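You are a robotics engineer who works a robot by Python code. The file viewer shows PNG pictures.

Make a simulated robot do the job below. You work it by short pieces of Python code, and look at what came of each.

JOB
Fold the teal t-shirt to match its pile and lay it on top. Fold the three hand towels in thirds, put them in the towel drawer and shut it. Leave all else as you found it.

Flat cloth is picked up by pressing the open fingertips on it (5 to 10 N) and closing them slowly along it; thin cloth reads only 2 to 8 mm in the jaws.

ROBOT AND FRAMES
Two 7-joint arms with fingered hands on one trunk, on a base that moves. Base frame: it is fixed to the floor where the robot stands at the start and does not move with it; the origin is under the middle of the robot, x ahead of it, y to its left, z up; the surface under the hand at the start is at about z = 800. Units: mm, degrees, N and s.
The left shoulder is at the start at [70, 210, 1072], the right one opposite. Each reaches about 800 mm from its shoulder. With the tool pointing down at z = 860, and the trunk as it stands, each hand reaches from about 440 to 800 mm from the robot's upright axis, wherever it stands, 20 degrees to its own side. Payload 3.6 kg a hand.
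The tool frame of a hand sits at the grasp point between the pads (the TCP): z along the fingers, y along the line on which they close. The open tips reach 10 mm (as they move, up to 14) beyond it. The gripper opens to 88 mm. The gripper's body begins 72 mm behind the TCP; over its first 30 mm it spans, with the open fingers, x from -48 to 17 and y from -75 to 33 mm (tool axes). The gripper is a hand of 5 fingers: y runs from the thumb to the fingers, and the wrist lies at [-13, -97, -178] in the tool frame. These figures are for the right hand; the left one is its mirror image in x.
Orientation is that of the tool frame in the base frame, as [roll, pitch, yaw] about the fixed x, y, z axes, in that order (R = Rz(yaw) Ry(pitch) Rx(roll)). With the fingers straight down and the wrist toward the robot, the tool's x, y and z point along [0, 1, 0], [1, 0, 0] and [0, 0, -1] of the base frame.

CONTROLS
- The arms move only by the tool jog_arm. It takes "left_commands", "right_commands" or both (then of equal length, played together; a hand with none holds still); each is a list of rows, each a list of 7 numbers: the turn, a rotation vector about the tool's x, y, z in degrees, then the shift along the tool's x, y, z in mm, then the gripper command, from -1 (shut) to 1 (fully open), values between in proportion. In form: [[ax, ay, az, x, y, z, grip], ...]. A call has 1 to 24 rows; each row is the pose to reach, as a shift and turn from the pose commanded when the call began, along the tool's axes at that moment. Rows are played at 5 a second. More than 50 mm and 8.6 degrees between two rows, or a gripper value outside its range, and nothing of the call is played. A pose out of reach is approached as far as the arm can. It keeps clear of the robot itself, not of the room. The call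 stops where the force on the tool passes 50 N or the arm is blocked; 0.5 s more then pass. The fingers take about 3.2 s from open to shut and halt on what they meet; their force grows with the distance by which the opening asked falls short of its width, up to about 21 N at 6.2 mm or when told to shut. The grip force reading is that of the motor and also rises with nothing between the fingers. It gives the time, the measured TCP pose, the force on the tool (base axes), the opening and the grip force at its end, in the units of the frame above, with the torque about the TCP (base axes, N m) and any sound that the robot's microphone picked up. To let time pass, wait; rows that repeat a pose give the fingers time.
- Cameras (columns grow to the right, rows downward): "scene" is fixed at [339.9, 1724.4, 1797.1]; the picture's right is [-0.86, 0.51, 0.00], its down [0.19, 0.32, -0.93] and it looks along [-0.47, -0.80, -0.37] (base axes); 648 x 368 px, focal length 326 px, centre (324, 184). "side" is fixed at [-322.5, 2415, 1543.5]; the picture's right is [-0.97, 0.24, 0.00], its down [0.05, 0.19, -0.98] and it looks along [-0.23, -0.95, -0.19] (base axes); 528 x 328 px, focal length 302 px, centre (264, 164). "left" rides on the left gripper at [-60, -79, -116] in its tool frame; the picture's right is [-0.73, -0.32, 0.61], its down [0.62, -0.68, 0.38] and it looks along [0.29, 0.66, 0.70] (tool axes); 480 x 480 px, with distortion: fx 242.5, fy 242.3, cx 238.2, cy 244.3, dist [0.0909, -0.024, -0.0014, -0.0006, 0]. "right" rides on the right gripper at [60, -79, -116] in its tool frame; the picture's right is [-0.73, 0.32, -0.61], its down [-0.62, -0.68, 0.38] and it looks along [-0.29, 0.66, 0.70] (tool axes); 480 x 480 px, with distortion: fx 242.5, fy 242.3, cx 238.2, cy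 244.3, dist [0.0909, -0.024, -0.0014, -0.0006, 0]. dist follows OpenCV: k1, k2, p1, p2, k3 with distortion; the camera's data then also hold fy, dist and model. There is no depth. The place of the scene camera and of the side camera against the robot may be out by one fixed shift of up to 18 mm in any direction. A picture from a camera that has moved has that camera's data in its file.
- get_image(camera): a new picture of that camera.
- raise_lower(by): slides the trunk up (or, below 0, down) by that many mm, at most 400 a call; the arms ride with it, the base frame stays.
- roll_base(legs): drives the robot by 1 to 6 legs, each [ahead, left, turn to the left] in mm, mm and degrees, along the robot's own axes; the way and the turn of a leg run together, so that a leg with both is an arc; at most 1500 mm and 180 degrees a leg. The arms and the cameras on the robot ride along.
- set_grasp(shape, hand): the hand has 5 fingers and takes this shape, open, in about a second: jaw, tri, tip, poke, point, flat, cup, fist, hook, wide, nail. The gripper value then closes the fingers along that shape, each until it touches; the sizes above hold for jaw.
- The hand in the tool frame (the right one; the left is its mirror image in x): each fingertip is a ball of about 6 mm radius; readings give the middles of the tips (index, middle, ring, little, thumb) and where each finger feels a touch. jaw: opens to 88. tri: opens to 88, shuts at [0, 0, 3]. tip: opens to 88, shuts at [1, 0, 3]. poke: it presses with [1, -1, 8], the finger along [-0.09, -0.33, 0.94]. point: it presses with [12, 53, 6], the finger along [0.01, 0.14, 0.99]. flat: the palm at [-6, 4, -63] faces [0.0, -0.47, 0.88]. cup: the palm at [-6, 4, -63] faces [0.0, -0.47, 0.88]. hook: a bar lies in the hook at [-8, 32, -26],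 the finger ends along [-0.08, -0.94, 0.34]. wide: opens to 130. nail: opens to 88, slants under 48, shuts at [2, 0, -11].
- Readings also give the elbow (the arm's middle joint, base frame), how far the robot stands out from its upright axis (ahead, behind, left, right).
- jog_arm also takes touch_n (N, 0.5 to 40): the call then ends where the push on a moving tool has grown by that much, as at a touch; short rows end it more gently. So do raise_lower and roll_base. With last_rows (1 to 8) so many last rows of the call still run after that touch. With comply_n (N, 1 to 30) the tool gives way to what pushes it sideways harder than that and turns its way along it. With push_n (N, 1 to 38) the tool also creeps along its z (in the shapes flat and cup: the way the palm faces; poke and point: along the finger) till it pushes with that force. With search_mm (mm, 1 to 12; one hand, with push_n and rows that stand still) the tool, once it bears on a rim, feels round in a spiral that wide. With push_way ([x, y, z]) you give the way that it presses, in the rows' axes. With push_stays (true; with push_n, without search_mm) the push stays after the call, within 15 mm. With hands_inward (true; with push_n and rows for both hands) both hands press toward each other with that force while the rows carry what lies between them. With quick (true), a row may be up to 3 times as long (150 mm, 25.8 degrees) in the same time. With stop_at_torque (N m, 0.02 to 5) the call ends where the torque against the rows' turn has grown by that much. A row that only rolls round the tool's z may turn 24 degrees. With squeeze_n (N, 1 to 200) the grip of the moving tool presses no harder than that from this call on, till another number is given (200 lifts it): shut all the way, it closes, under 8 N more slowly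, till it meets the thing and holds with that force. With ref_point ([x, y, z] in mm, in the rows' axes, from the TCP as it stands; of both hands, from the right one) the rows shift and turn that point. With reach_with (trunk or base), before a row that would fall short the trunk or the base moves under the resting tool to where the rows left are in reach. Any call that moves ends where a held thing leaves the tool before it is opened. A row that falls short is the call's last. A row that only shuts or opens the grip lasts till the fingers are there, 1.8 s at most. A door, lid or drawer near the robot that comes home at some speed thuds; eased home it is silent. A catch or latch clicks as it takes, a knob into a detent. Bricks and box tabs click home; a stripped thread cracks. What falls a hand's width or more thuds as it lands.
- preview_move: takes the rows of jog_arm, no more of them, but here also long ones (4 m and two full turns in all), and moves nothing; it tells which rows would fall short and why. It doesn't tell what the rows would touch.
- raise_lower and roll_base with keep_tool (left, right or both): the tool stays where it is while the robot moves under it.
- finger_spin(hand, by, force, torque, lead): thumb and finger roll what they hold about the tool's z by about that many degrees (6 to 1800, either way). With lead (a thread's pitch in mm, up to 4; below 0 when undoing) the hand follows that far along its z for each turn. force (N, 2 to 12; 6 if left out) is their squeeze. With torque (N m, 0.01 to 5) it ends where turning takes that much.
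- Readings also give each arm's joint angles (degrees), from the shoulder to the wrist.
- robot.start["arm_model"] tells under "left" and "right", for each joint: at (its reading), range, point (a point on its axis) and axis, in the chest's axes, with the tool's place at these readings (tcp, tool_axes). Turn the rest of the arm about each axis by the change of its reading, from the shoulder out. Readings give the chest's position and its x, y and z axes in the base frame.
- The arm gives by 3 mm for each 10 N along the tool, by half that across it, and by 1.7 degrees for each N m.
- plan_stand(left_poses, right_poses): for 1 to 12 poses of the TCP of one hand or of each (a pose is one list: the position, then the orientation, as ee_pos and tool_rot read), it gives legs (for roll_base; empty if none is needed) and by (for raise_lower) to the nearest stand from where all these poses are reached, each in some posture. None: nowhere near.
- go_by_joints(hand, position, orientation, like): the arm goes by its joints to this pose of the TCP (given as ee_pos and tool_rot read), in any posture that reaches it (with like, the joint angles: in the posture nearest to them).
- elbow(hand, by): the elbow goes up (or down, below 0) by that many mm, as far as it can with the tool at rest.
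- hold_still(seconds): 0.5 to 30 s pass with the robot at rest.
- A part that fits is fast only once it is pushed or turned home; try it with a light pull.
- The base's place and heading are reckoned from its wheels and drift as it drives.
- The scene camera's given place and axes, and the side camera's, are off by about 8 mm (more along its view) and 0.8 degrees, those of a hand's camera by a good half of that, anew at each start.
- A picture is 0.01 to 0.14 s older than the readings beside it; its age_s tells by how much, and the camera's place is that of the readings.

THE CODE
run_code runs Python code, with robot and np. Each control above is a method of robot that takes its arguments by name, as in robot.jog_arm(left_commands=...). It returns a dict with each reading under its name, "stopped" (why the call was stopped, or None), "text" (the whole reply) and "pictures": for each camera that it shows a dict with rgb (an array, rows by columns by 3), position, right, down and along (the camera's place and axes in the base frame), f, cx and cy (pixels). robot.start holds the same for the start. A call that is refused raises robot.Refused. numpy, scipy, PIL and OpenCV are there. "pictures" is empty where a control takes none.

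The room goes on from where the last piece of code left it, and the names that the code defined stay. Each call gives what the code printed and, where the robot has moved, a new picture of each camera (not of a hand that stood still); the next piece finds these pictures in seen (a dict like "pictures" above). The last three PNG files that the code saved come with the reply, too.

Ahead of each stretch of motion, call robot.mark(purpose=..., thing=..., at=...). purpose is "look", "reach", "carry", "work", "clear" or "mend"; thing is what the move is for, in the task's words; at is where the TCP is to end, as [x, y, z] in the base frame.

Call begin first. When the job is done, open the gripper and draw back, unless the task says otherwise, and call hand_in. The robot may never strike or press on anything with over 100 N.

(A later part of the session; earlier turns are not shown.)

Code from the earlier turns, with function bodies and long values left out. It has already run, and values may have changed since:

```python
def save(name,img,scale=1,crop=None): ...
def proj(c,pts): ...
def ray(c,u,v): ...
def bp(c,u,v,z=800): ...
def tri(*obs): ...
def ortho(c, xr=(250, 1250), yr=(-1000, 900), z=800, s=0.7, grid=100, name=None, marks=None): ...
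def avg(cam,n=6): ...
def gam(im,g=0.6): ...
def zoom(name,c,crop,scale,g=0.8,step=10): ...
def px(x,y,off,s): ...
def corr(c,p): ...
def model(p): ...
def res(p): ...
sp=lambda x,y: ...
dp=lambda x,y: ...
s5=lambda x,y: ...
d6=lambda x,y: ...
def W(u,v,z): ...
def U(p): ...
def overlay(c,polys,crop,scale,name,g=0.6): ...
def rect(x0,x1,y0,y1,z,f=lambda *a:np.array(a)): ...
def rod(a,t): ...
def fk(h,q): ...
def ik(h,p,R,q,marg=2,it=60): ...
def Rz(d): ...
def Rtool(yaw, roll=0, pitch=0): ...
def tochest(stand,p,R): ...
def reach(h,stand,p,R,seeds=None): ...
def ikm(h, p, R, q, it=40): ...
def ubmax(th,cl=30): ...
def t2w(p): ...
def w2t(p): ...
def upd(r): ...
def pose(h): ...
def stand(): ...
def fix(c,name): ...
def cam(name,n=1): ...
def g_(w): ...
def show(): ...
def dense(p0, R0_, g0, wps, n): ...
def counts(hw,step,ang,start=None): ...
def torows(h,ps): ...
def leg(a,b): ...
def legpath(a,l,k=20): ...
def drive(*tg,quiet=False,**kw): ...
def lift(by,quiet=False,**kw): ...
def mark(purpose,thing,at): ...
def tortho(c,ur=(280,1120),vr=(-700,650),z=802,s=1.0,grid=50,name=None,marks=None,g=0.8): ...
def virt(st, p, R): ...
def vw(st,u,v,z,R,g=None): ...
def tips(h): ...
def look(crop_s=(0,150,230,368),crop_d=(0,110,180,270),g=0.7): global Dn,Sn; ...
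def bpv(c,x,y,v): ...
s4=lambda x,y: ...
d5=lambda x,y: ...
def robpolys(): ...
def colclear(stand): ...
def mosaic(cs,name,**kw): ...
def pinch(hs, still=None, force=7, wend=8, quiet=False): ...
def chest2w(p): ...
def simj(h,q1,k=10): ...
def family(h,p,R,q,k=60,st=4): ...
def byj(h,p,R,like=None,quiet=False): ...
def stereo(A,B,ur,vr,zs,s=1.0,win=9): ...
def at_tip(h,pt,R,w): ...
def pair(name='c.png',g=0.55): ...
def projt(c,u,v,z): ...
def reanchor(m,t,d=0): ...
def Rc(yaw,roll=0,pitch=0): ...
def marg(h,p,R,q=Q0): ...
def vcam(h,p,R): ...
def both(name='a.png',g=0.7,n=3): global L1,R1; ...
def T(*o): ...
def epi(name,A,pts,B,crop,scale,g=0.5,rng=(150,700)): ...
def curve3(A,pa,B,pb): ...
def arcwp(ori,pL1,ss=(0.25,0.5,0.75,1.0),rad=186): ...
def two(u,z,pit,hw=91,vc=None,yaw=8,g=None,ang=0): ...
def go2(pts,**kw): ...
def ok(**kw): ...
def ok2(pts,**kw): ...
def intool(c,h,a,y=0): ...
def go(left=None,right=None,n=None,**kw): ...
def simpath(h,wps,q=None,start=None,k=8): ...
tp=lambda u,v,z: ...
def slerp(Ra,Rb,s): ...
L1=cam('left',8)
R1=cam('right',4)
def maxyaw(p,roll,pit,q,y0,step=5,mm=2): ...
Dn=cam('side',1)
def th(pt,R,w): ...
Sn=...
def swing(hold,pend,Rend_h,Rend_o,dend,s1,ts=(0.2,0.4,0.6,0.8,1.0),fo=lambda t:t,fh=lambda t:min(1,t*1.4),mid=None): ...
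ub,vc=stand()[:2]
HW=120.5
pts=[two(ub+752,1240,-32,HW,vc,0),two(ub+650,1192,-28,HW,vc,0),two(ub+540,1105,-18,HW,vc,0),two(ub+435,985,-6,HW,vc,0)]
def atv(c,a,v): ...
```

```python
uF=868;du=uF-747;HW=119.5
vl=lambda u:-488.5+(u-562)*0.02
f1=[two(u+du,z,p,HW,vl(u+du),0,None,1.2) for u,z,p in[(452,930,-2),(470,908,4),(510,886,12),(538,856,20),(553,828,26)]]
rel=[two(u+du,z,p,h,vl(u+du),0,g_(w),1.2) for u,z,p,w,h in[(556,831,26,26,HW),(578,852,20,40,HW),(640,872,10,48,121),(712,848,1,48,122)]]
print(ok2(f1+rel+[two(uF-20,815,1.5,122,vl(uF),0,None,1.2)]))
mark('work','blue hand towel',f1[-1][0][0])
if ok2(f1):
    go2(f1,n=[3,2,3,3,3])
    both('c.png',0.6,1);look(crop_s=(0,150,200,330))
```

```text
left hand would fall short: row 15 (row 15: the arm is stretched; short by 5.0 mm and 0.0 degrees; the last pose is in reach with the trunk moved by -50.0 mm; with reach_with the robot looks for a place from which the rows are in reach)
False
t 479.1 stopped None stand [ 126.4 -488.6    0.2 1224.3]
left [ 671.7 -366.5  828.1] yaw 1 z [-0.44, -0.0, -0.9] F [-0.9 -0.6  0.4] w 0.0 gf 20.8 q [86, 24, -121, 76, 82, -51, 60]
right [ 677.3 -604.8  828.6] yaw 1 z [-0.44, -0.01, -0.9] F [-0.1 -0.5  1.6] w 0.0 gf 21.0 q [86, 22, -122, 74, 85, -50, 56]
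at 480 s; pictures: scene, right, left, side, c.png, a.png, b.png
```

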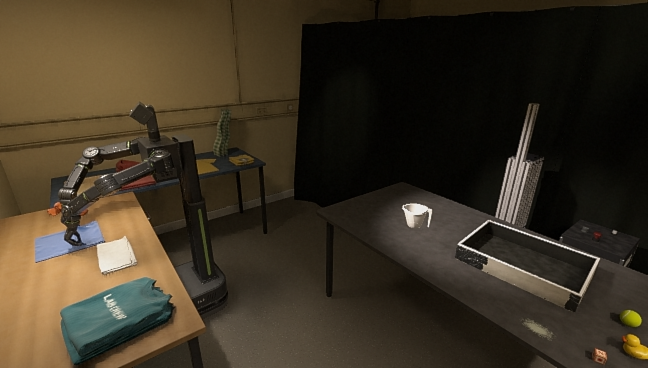

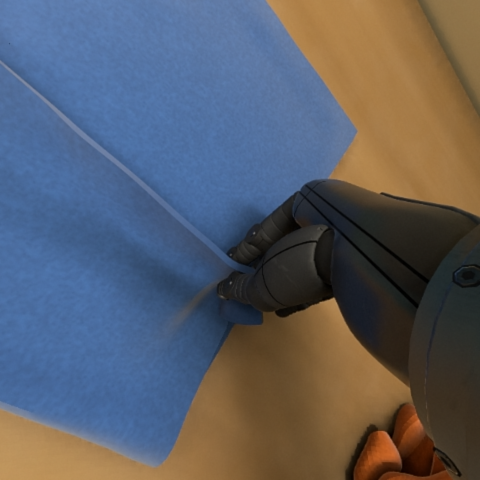

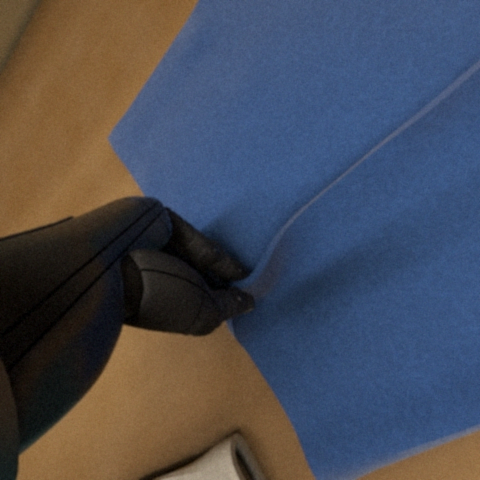

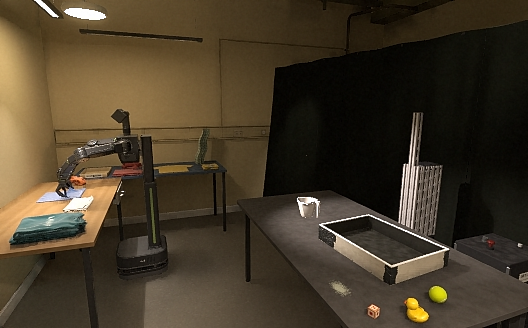

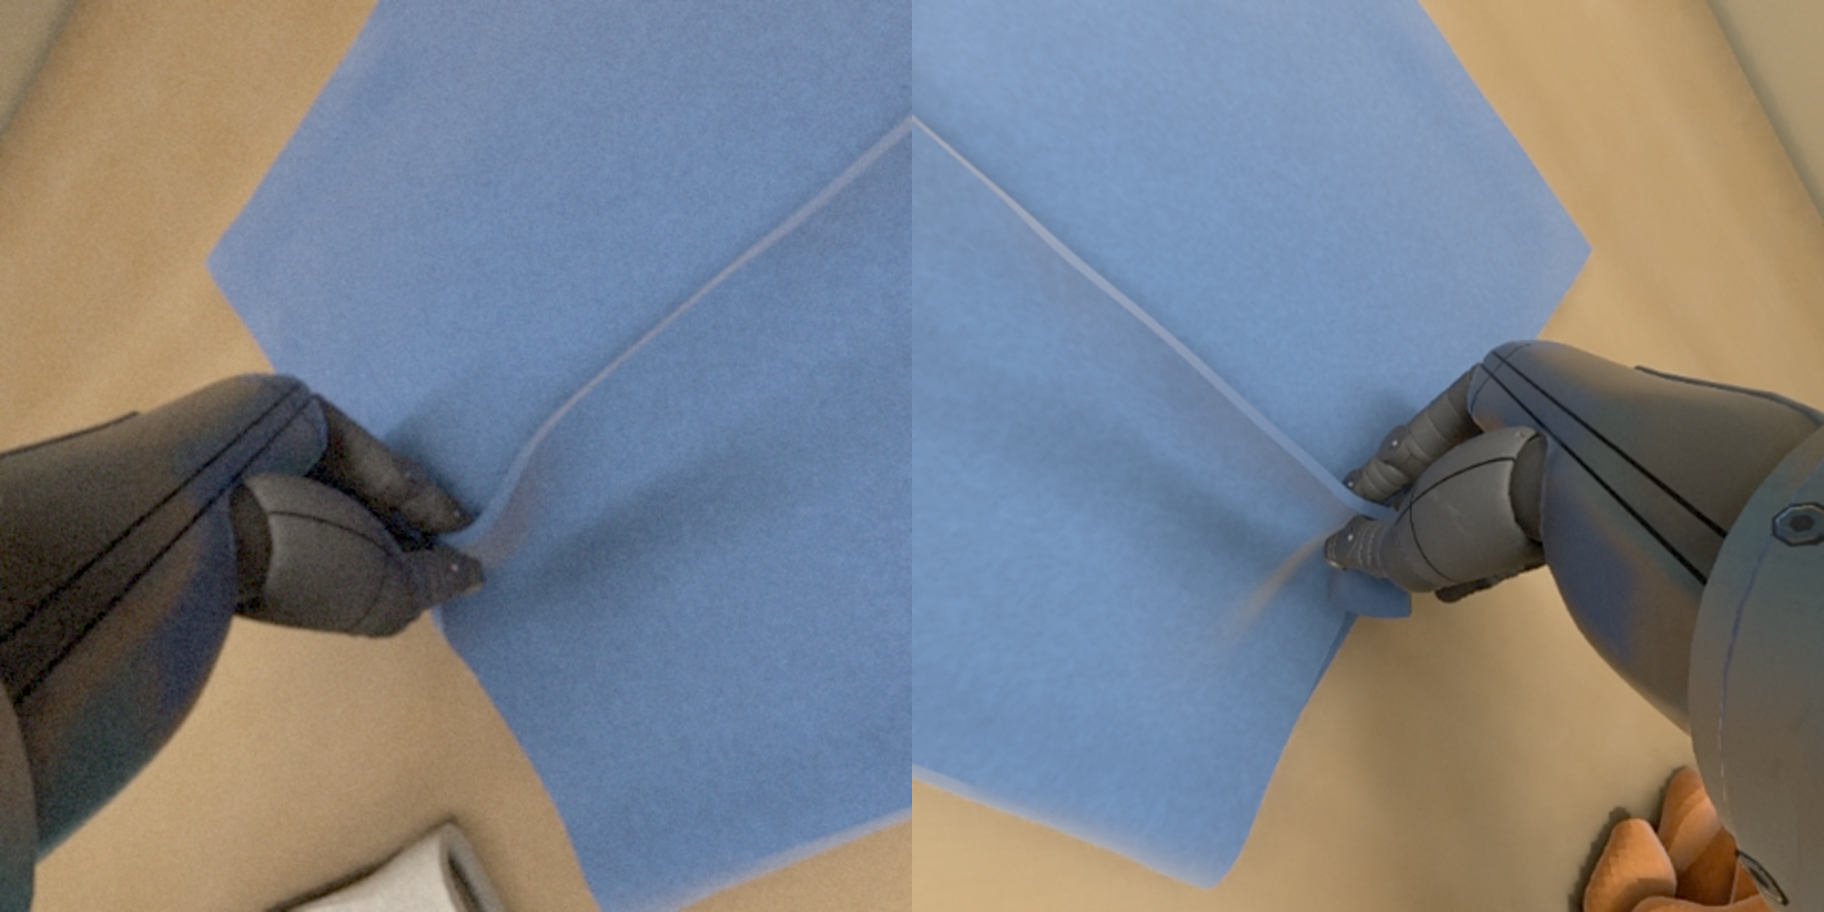

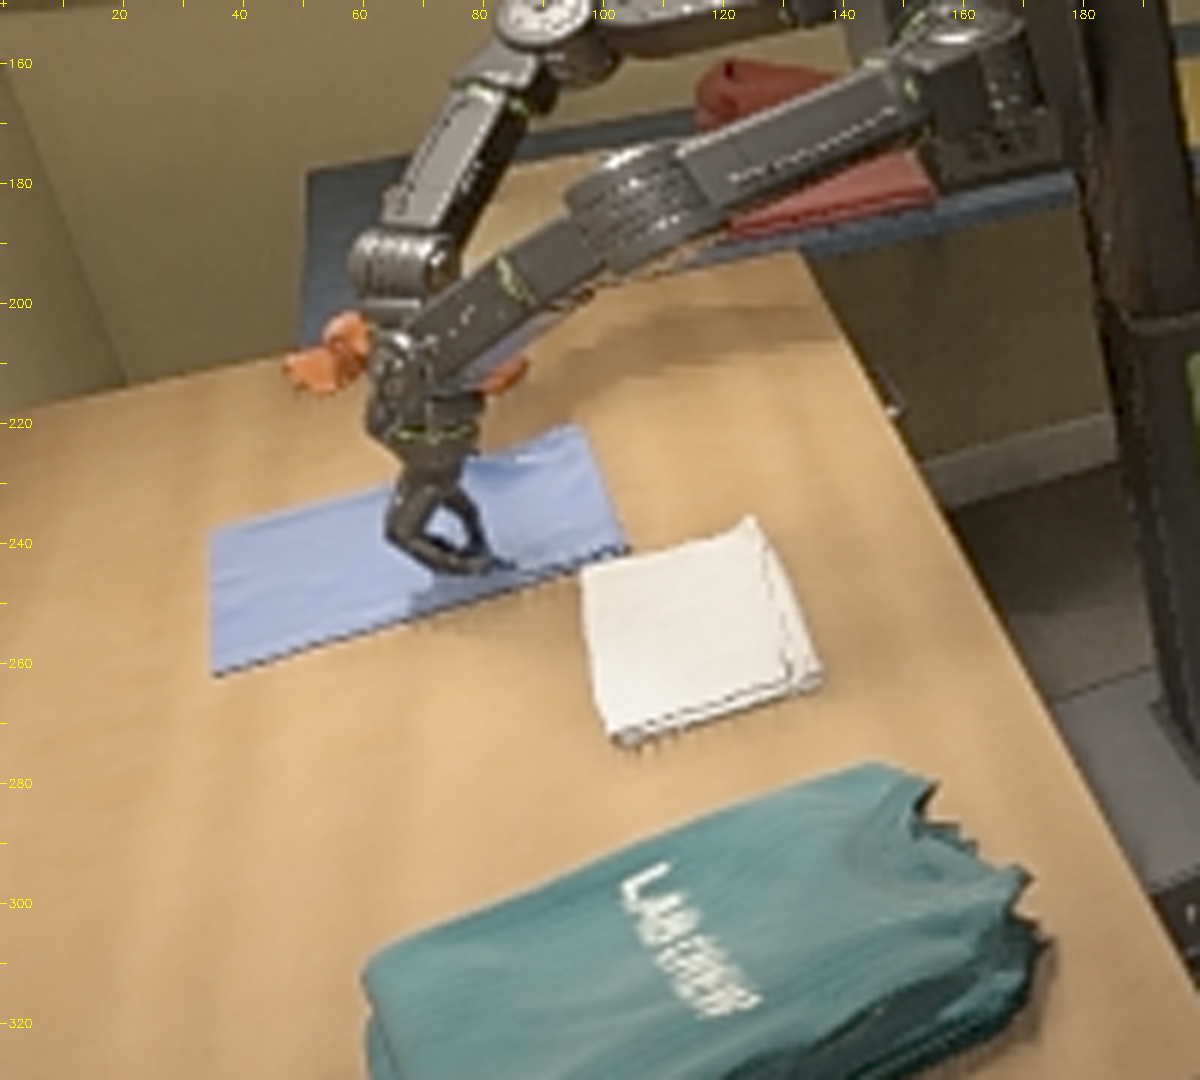

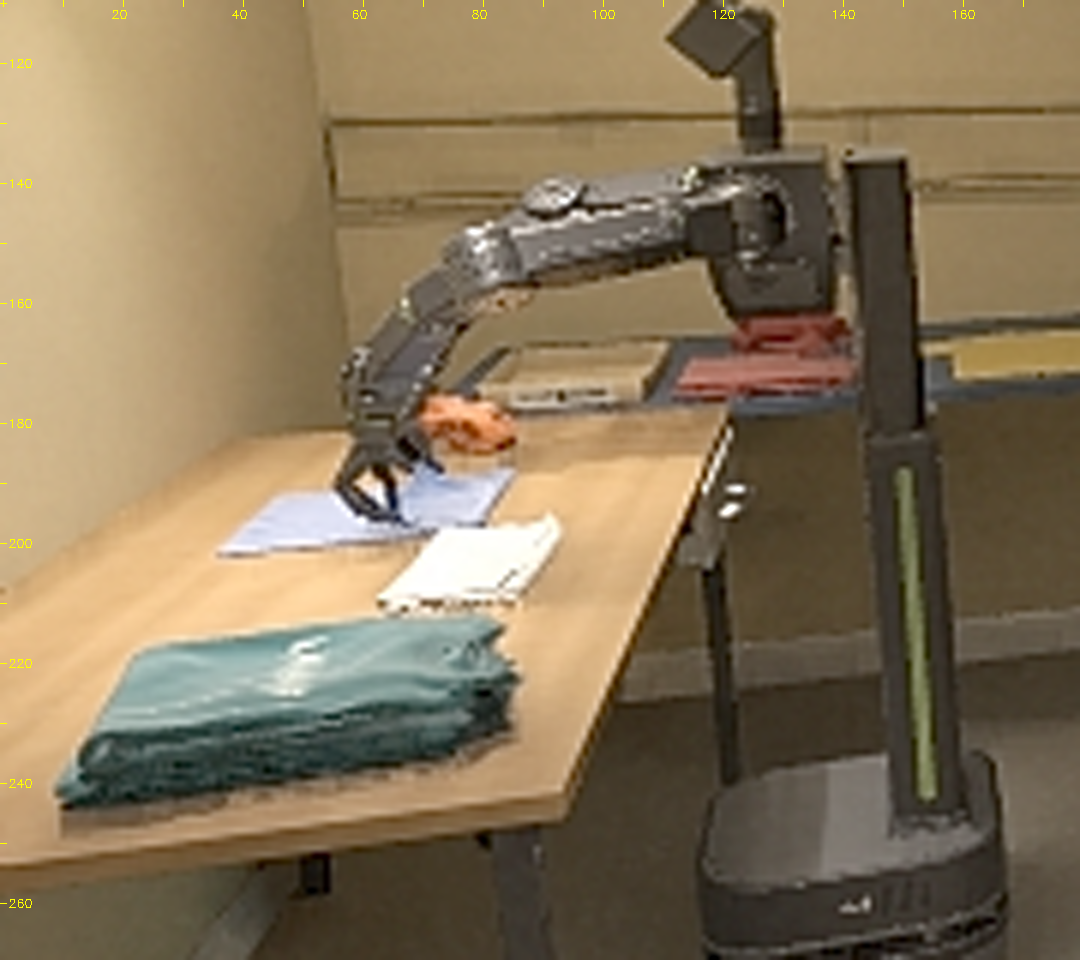

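```python
both('c.png',0.6,2)
print('fold L',[U(bp(L1,*a,810)).round().tolist() for a in[(345,476),(400,456),(479,426)]],'R',[U(bp(R1,*a,810)).round().tolist() for a in[(158,467),(80,438),(0,410)]])
print('far',U(bp(L1,108,139,804)).round(),U(bp(L1,197,1,804)).round(),U(bp(R1,357,131,804)).round(),U(bp(R1,267,1,804)).round())
print('sides',[U(bp(L1,*a,808)).round().tolist() for a in[(143,195),(240,345),(290,420),(314,478)]],[U(bp(R1,*a,808)).round().tolist() for a in[(330,177),(231,328),(195,400),(170,450)]])
print('flap edge',[U(bp(L1,*a,820)).round().tolist() for a in[(300,208),(400,130),(479,62)]],[U(bp(R1,*a,820)).round().tolist() for a in[(180,212),(80,130),(0,60)]])
```

```text
fold L [[564.0, -352.0, 810.0], [563.0, -383.0, 810.0], [563.0, -422.0, 810.0]] R [[574.0, -641.0, 810.0], [571.0, -594.0, 810.0], [569.0, -556.0, 810.0]]
far [ 866. -331.  804.] [ 876. -463.  804.] [ 871. -630.  804.] [ 872. -503.  804.]
sides [[792.0, -333.0, 808.0], [647.0, -337.0, 808.0], [596.0, -340.0, 808.0], [567.0, -334.0, 808.0]] [[809.0, -632.0, 808.0], [657.0, -633.0, 808.0], [610.0, -639.0, 808.0], [582.0, -643.0, 808.0]]
flap edge [[692.0, -426.0, 820.0], [690.0, -485.0, 820.0], [692.0, -522.0, 820.0]] [[693.0, -555.0, 820.0], [691.0, -493.0, 820.0], [692.0, -454.0, 820.0]]
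at 480 s; pictures: c.png
```

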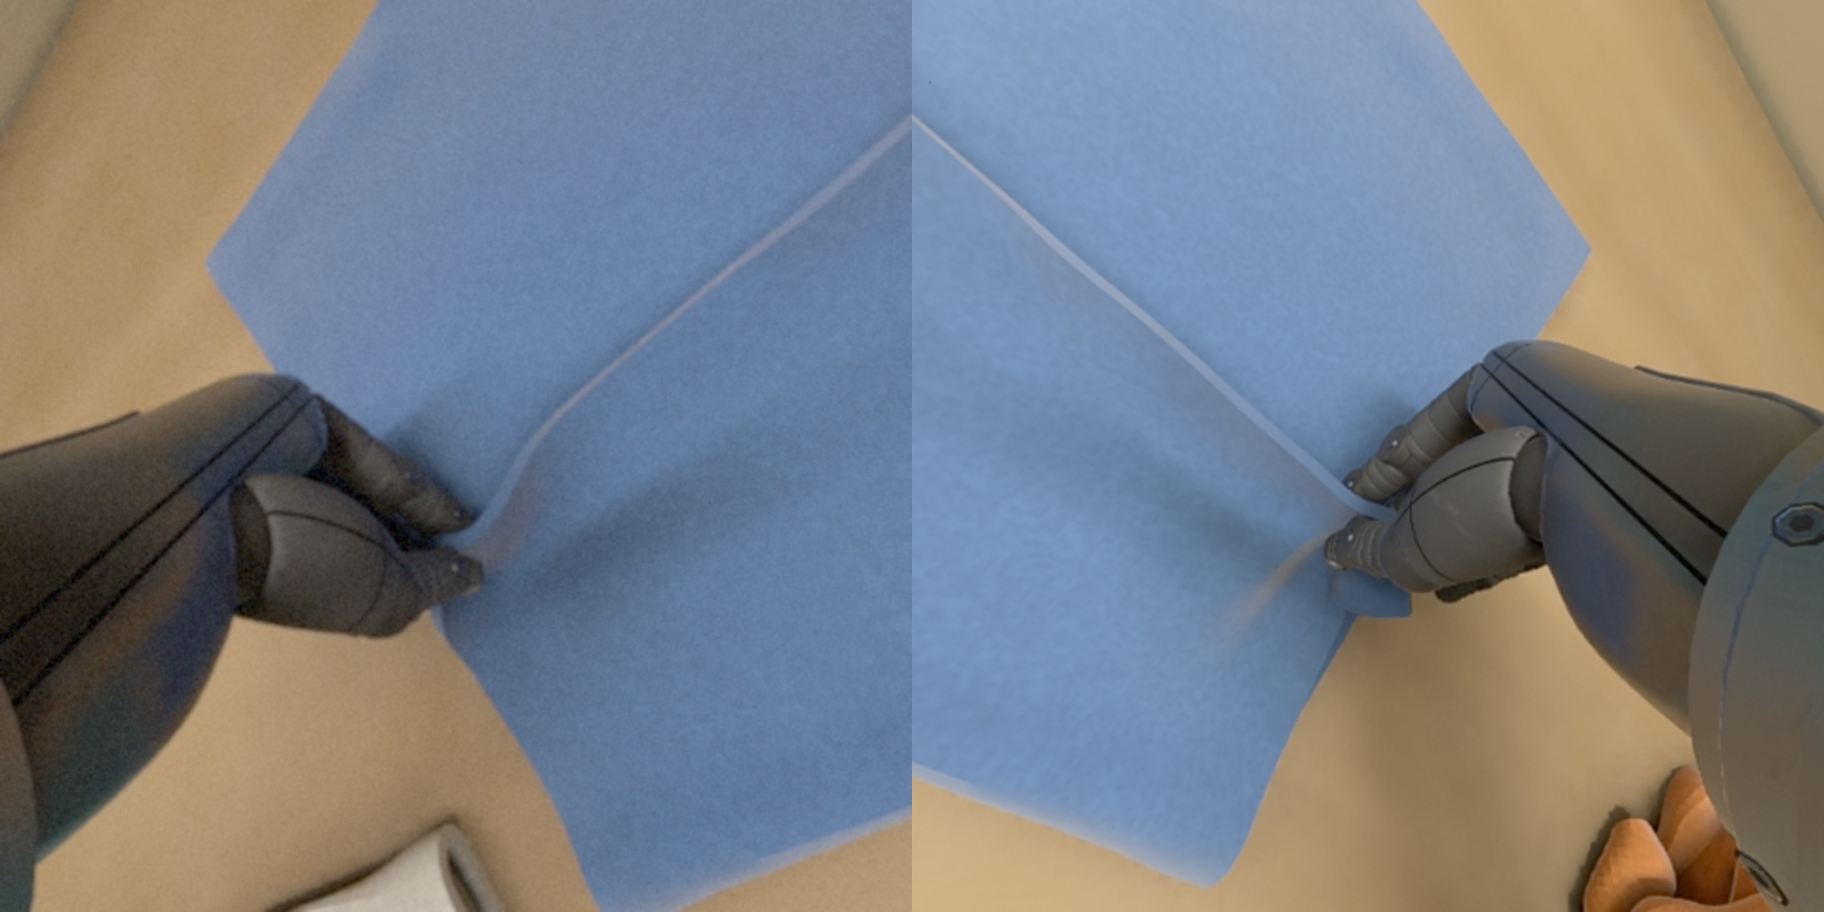

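```python
uF=869
rel=[two(u+du,z,p,h,vl(u+du),0,None if w is None else g_(w),1.2) for u,z,p,w,h in[(559,827,26,None,HW),(561,831,26,26,HW),(583,852,20,40,HW),(645,876,10,48,121)]]+[two(uF-20,878,1.5,122,-481.5,0,g_(48),1.2)]
mark('reach','blue hand towel',two(uF-20,819,1.5,122,-481.5,0)[0][0])
if ok2(rel):
    go2(rel,n=[1,5,3,3,4]);lift(-46)
    both('c.png',0.6,2);look(crop_s=(0,150,200,330))
```

```text
t 485.6 stopped None stand [ 126.4 -488.6    0.2 1221.1]
left [ 846.6 -358.9  877.7] yaw 1 z [-0.03, 0.0, -1.0] F [-0.4 -0.7  0.1] w 46.8 gf 0.2 q [82, 11, -115, 40, 78, -38, 47]
right [ 850.3 -603.7  877.7] yaw 1 z [-0.02, -0.0, -1.0] F [ 0.  -0.5  0.5] w 47.1 gf 0.0 q [81, 8, -115, 36, 82, -38, 41]
t 486.9 stopped None stand [ 126.4 -488.6    0.2 1174.7]
left [ 846.3 -358.6  832.1] yaw 1 z [-0.03, 0.0, -1.0] F [0.5 0.  0.3] w 46.8 gf 0.0 q [83, 11, -118, 41, 81, -37, 47]
right [ 850.2 -603.9  832.6] yaw 1 z [-0.03, -0.0, -1.0] F [ 0.4 -0.4  0.2] w 47.1 gf 0.1 q [82, 7, -117, 36, 84, -37, 41]
at 487 s; pictures: scene, right, left, side, c.png, a.png, b.png
```

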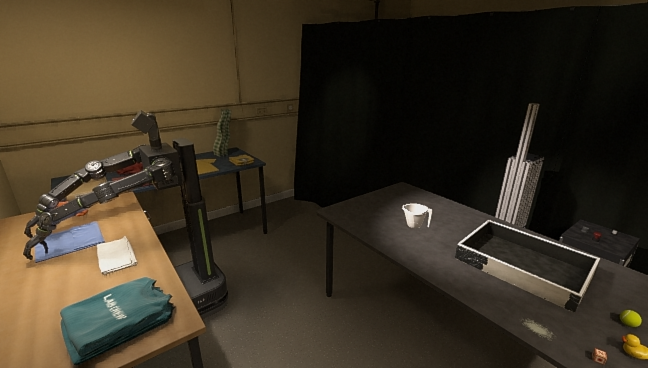

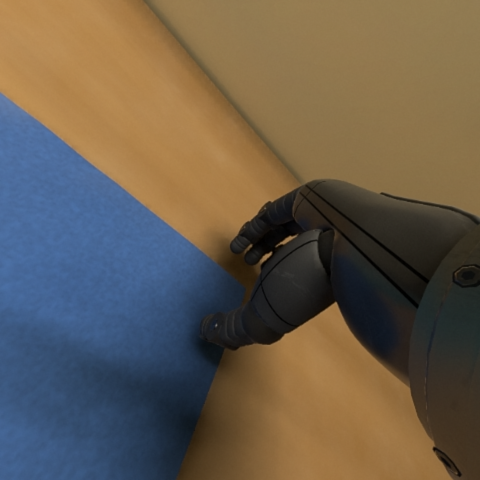

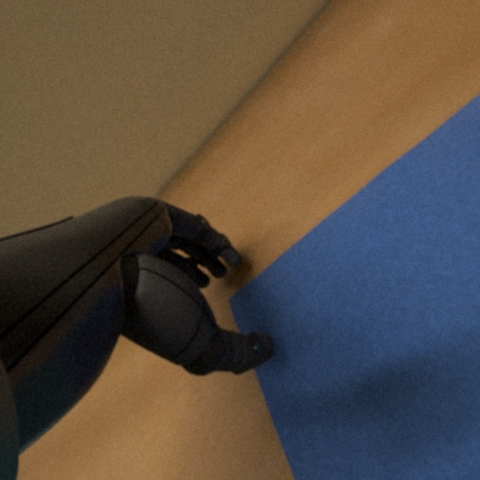

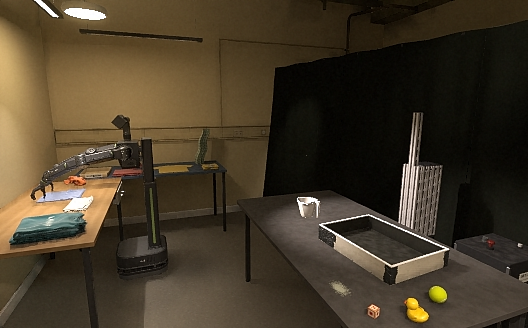

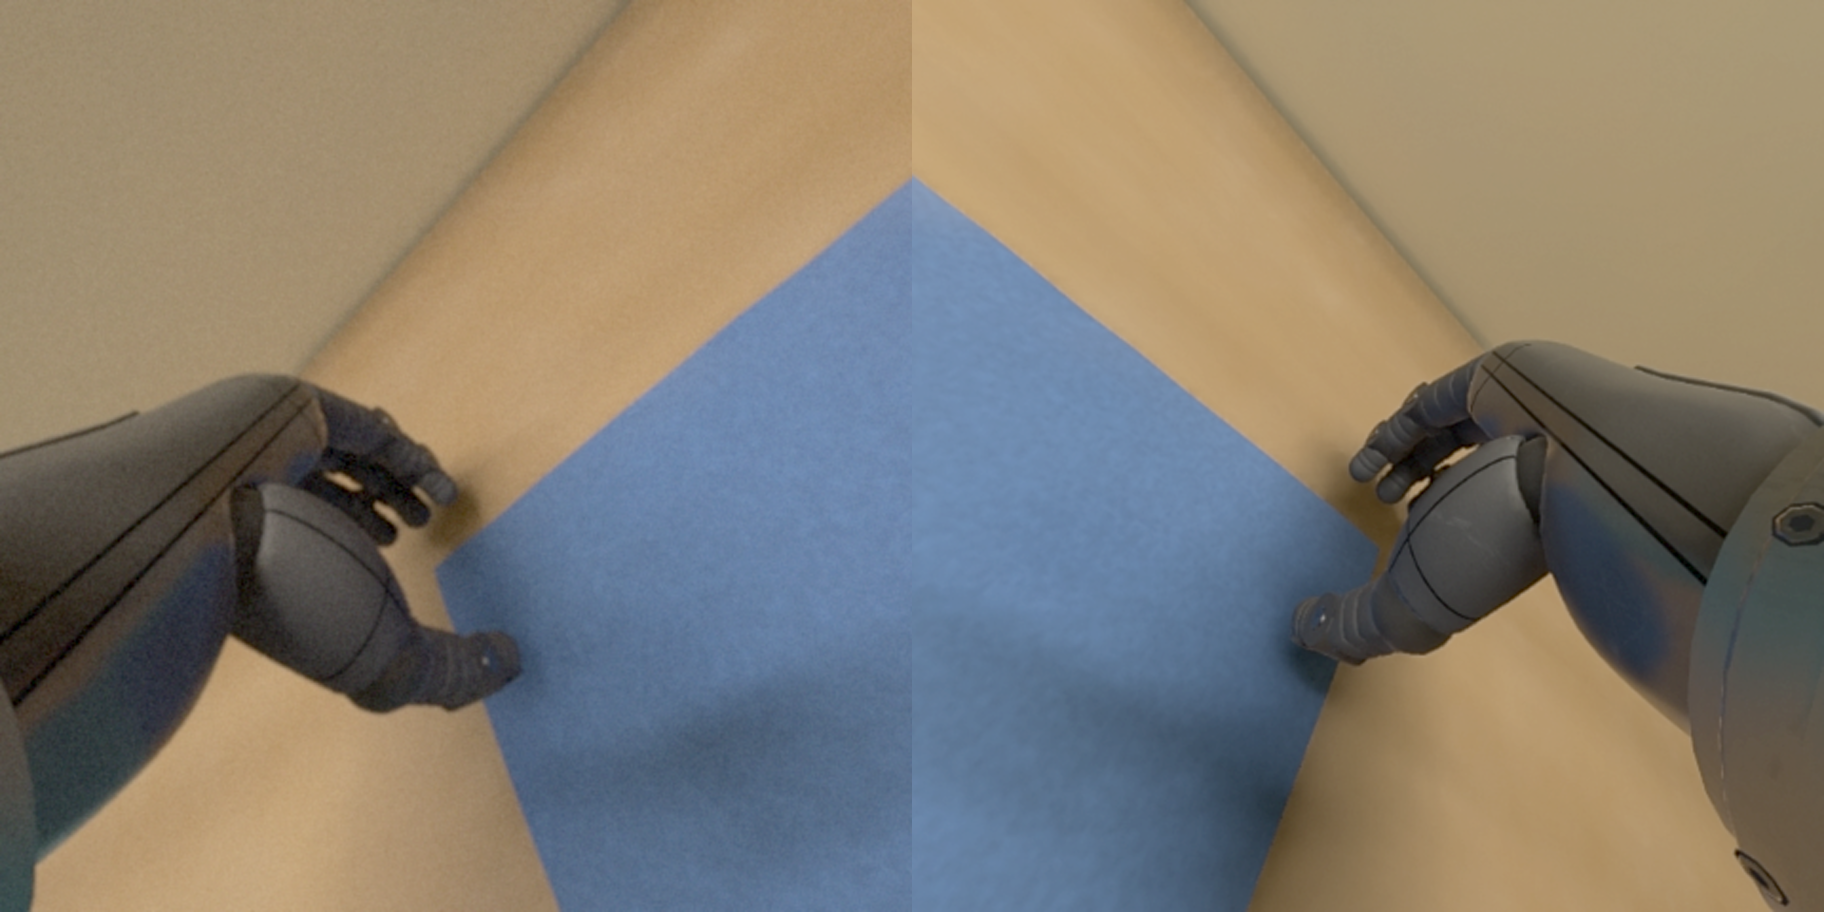

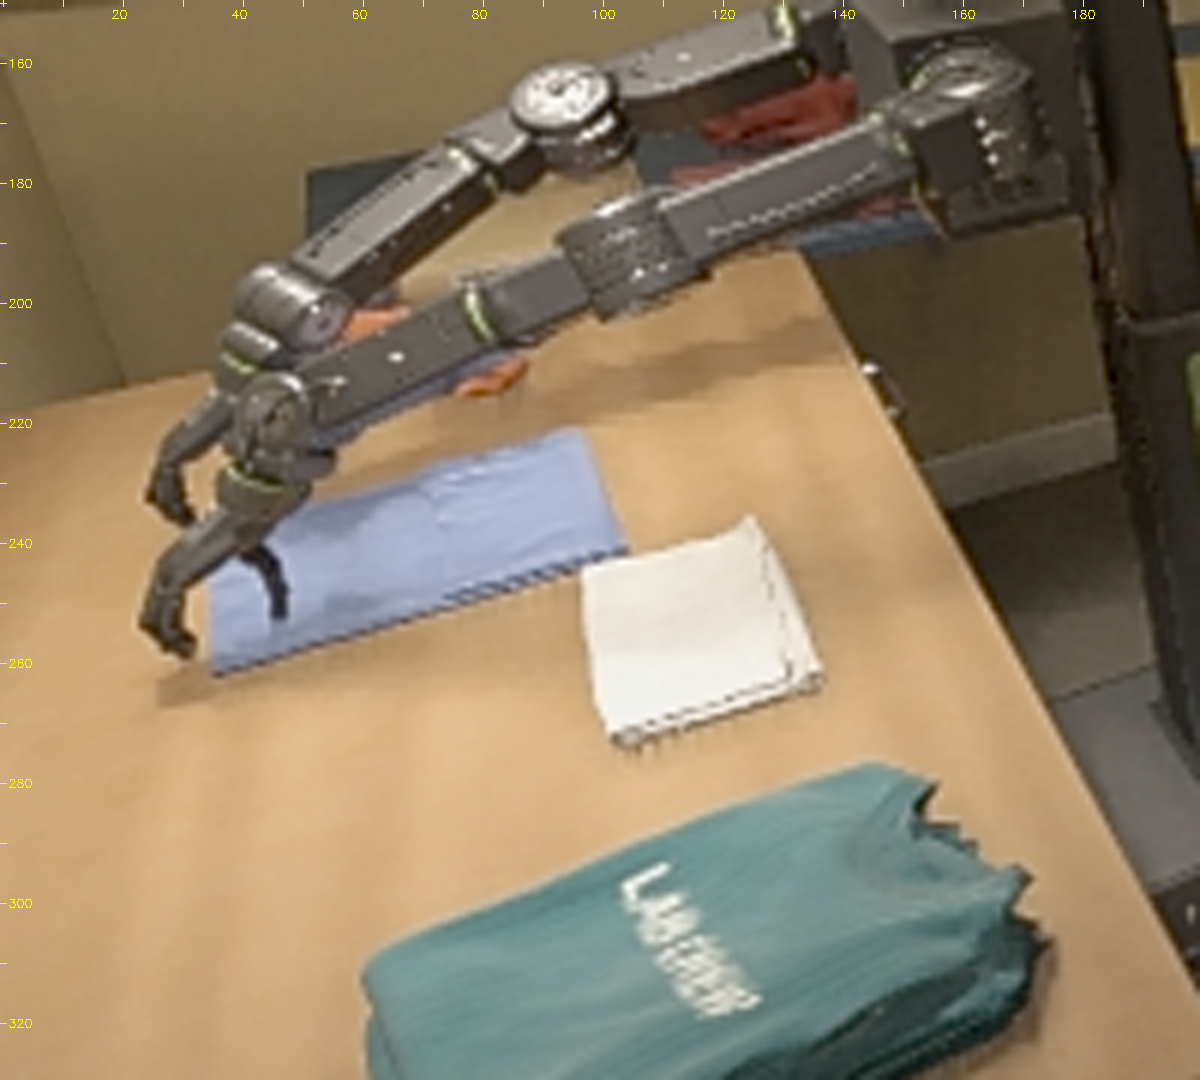

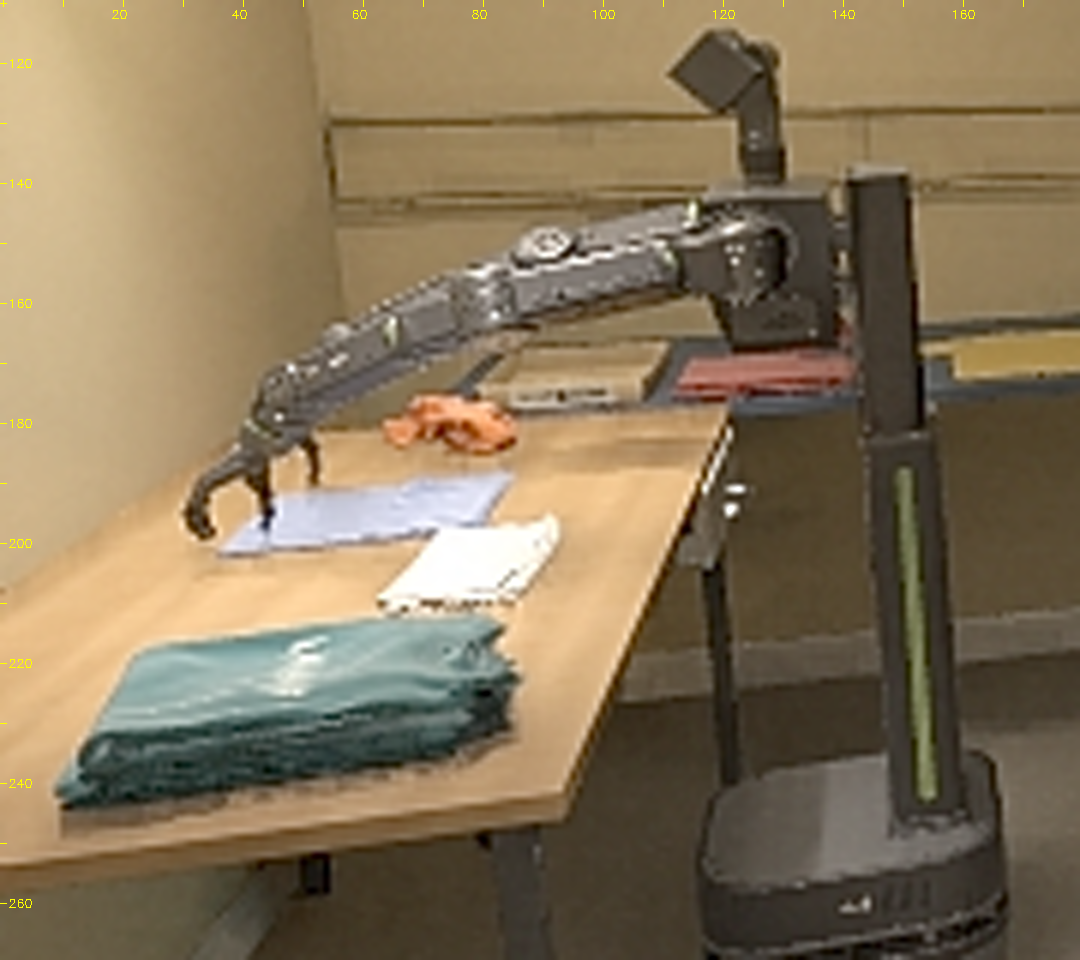

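```python
print('L corner',U(bp(L1,229.5,299,804)).round(1),'edge',[U(bp(L1,*a,804)).round(1).tolist() for a in[(260,274),(300,240)]],'side',U(bp(L1,270,420,804)).round(1))
print('R corner',U(bp(R1,246,289,804)).round(1),'edge',[U(bp(R1,*a,804)).round(1).tolist() for a in[(220,266),(180,234)]],'side',U(bp(R1,200,412,804)).round(1))
for h in('left','right'):print([U(t).round().tolist() for t in tips(h)])
```

```text
L corner [ 866.2 -333.6  804. ] edge [[867.1, -365.5, 804.0], [869.2, -403.4, 804.0]] side [ 788.5 -331.7  804. ]
R corner [ 874.1 -631.7  804. ] edge [[875.2, -603.0, 804.0], [874.6, -564.6, 804.0]] side [ 790.5 -633.7  804. ]
[[876.0, -364.0, 829.0], [876.0, -349.0, 828.0], [876.0, -335.0, 831.0], [878.0, -322.0, 842.0], [815.0, -359.0, 831.0]]
[[881.0, -599.0, 828.0], [880.0, -613.0, 829.0], [880.0, -627.0, 833.0], [883.0, -639.0, 842.0], [818.0, -606.0, 832.0]]
at 487 s; pictures: none, as the robot has not moved
```

```python
Rp=Rtool(1.2,0,1.5)
go(left=[(W(846.5,-360,819),Rp,None)],right=[(W(854,-604,819),Rp,None)],n=[2],quiet=True)
mark('work','blue hand towel',W(830,-360,812))
pinch(['left','right'],still={'left':-1,'right':-1},force=9)
both('c.png',0.6,2)
```

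```text
pressed {'left': ([846.3, -360.4, 810.8], 6.1), 'right': ([854.6, -603.5, 811.0], 6.0)}
t 492.2 stopped None stand [ 126.5 -488.6    0.2 1174.8]
left [ 826.5 -360.7  809.1] yaw 1 z [-0.02, -0.01, -1.0] F [2.4 0.6 8.5] w 13.6 gf 20.3 q [83, 13, -120, 48, 73, -35, 58]
right [ 834.3 -604.5  809.5] yaw 1 z [-0.02, -0.0, -1.0] F [ 3.3 -0.5  7.8] w 12.9 gf 20.3 q [81, 10, -119, 42, 77, -35, 50]
at 492 s; pictures: scene, right, left, side, c.png
```

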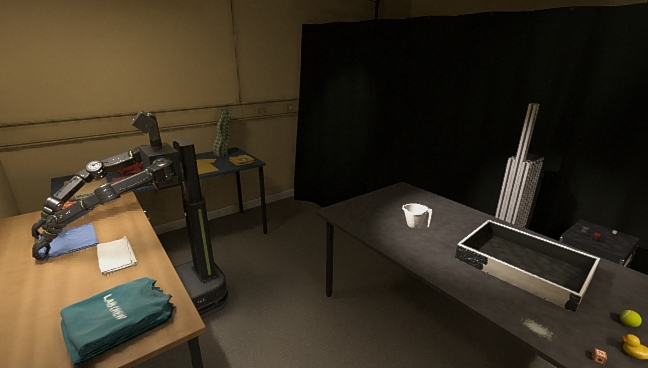

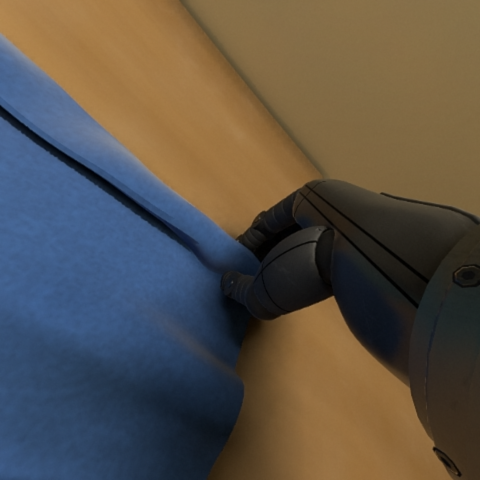

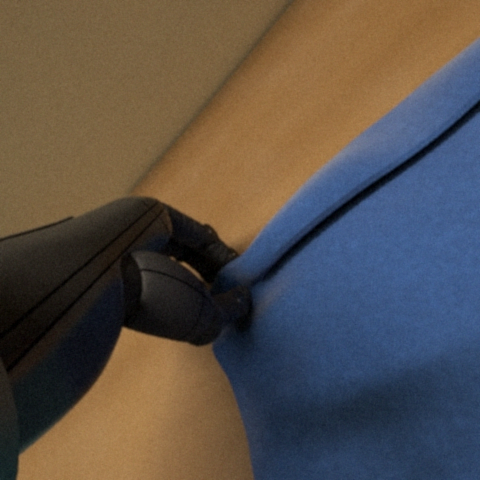

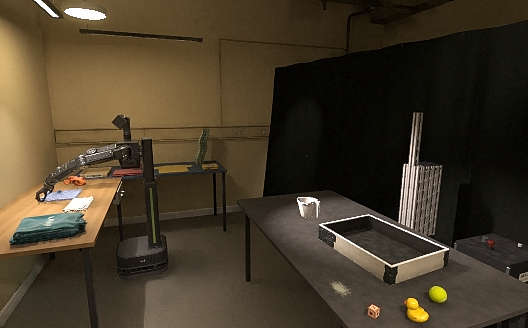

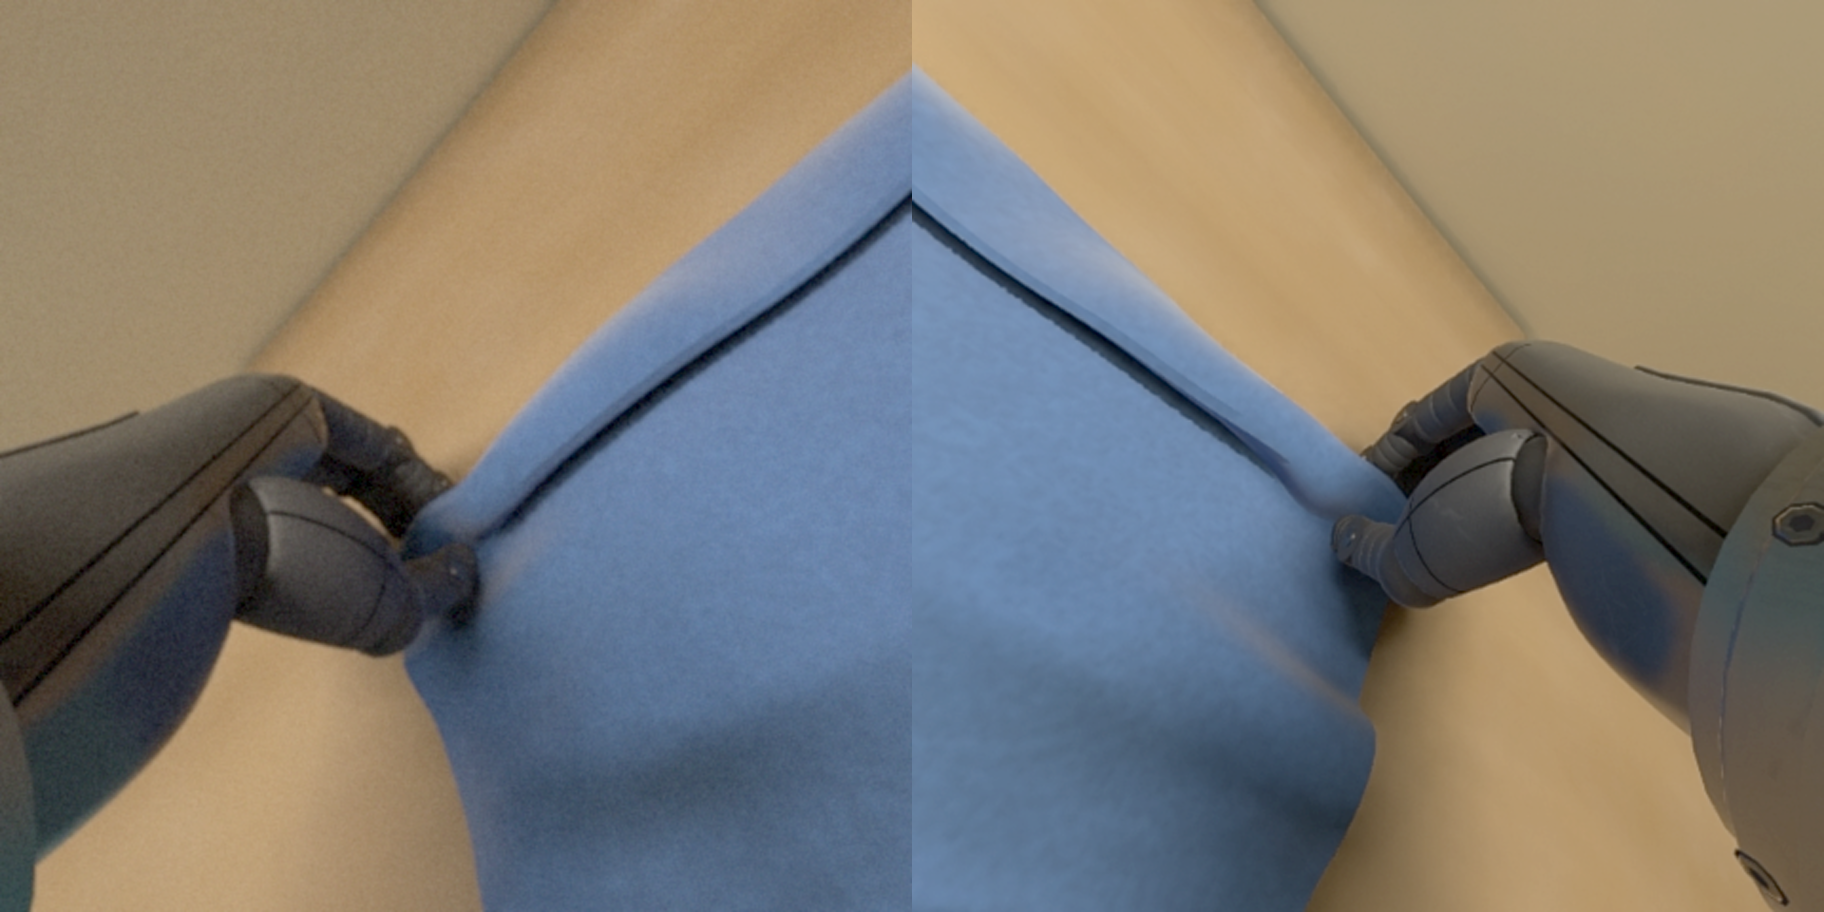

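```python
S0=Sn;Sn=cam('scene',3);Dn=cam('side',3)
zoom('a.png',Sn,(20,210,140,280),11,0.8)
zoom('b.png',Dn,(25,170,105,215),16,0.8)
for h in('left','right'):print([U(t).round().tolist() for t in tips(h)])
```

```text
[[839.0, -366.0, 807.0], [840.0, -350.0, 808.0], [836.0, -337.0, 809.0], [836.0, -324.0, 819.0], [825.0, -362.0, 810.0]]
[[847.0, -599.0, 807.0], [846.0, -613.0, 806.0], [844.0, -628.0, 808.0], [845.0, -640.0, 820.0], [833.0, -604.0, 811.0]]
at 492 s; pictures: a.png, b.png
```

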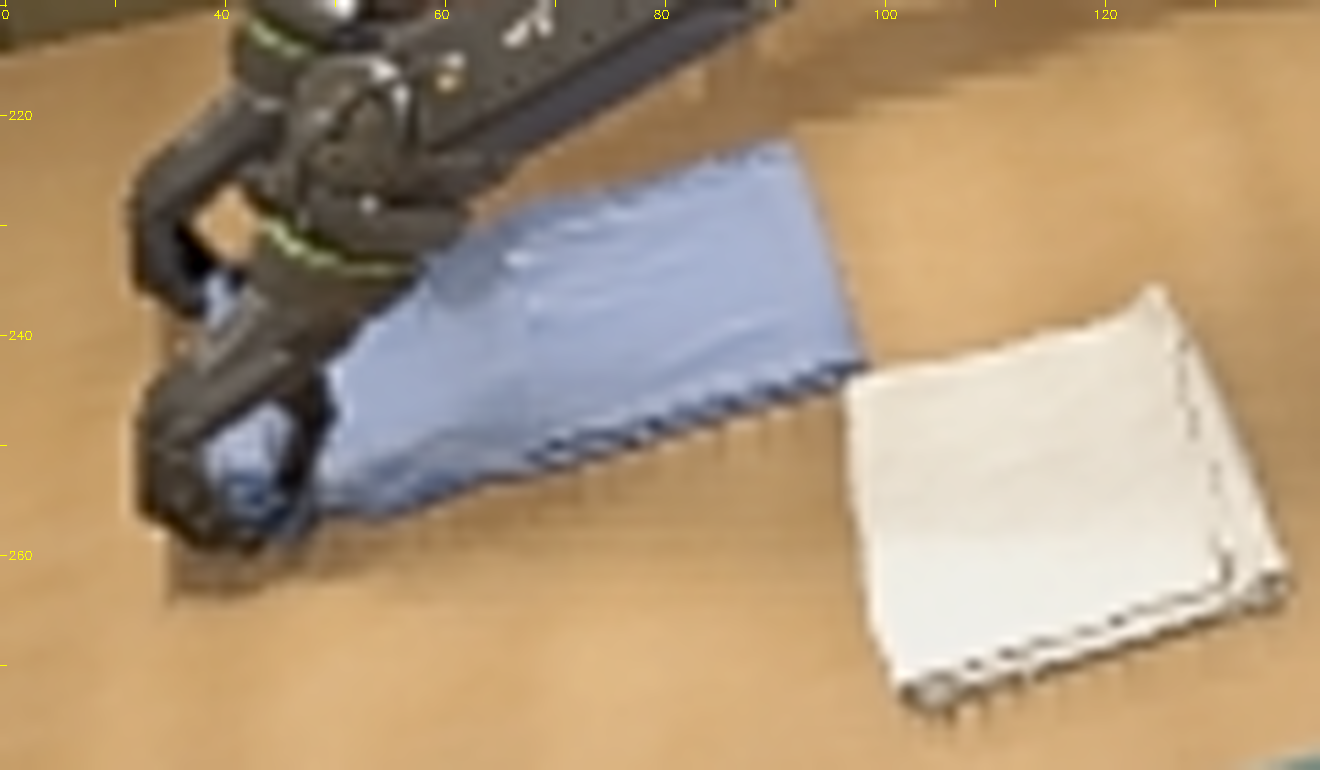

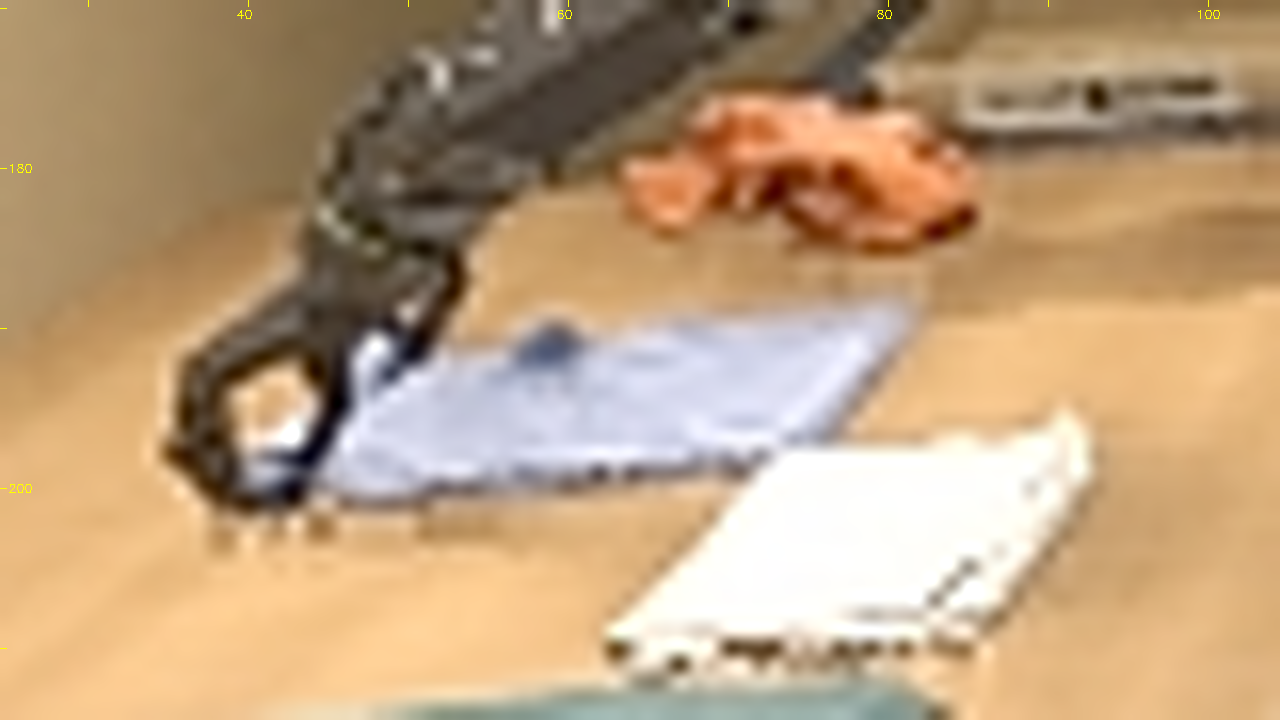

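```python
both('c.png',0.6,4)
zoom('a.png',L1,(180,140,420,340),5,0.6);zoom('b.png',R1,(50,120,290,320),5,0.6)
print('near fold',U(bp(Sn,98.3,242.3,808)).round(),U(bp(Sn,91.5,222.5,812)).round(),'before',U(bp(Sn,104,240.7,808)).round(),U(bp(Sn,96.5,220.7,812)).round())
print('dark line',[U(bp(L1,*a,804)).round().tolist() for a in[(275,270),(330,220),(400,165),(479,108)]],[U(bp(R1,*a,804)).round().tolist() for a in[(170,230),(90,172),(0,115)]])
```

```text
near fold [ 591. -338.  808.] [ 604. -625.  812.] before [ 564. -339.  808.] [ 577. -634.  812.]
dark line [[829.0, -386.0, 804.0], [833.0, -428.0, 804.0], [834.0, -468.0, 804.0], [833.0, -503.0, 804.0]] [[840.0, -557.0, 804.0], [837.0, -509.0, 804.0], [831.0, -472.0, 804.0]]
at 492 s; pictures: c.png, a.png, b.png
```

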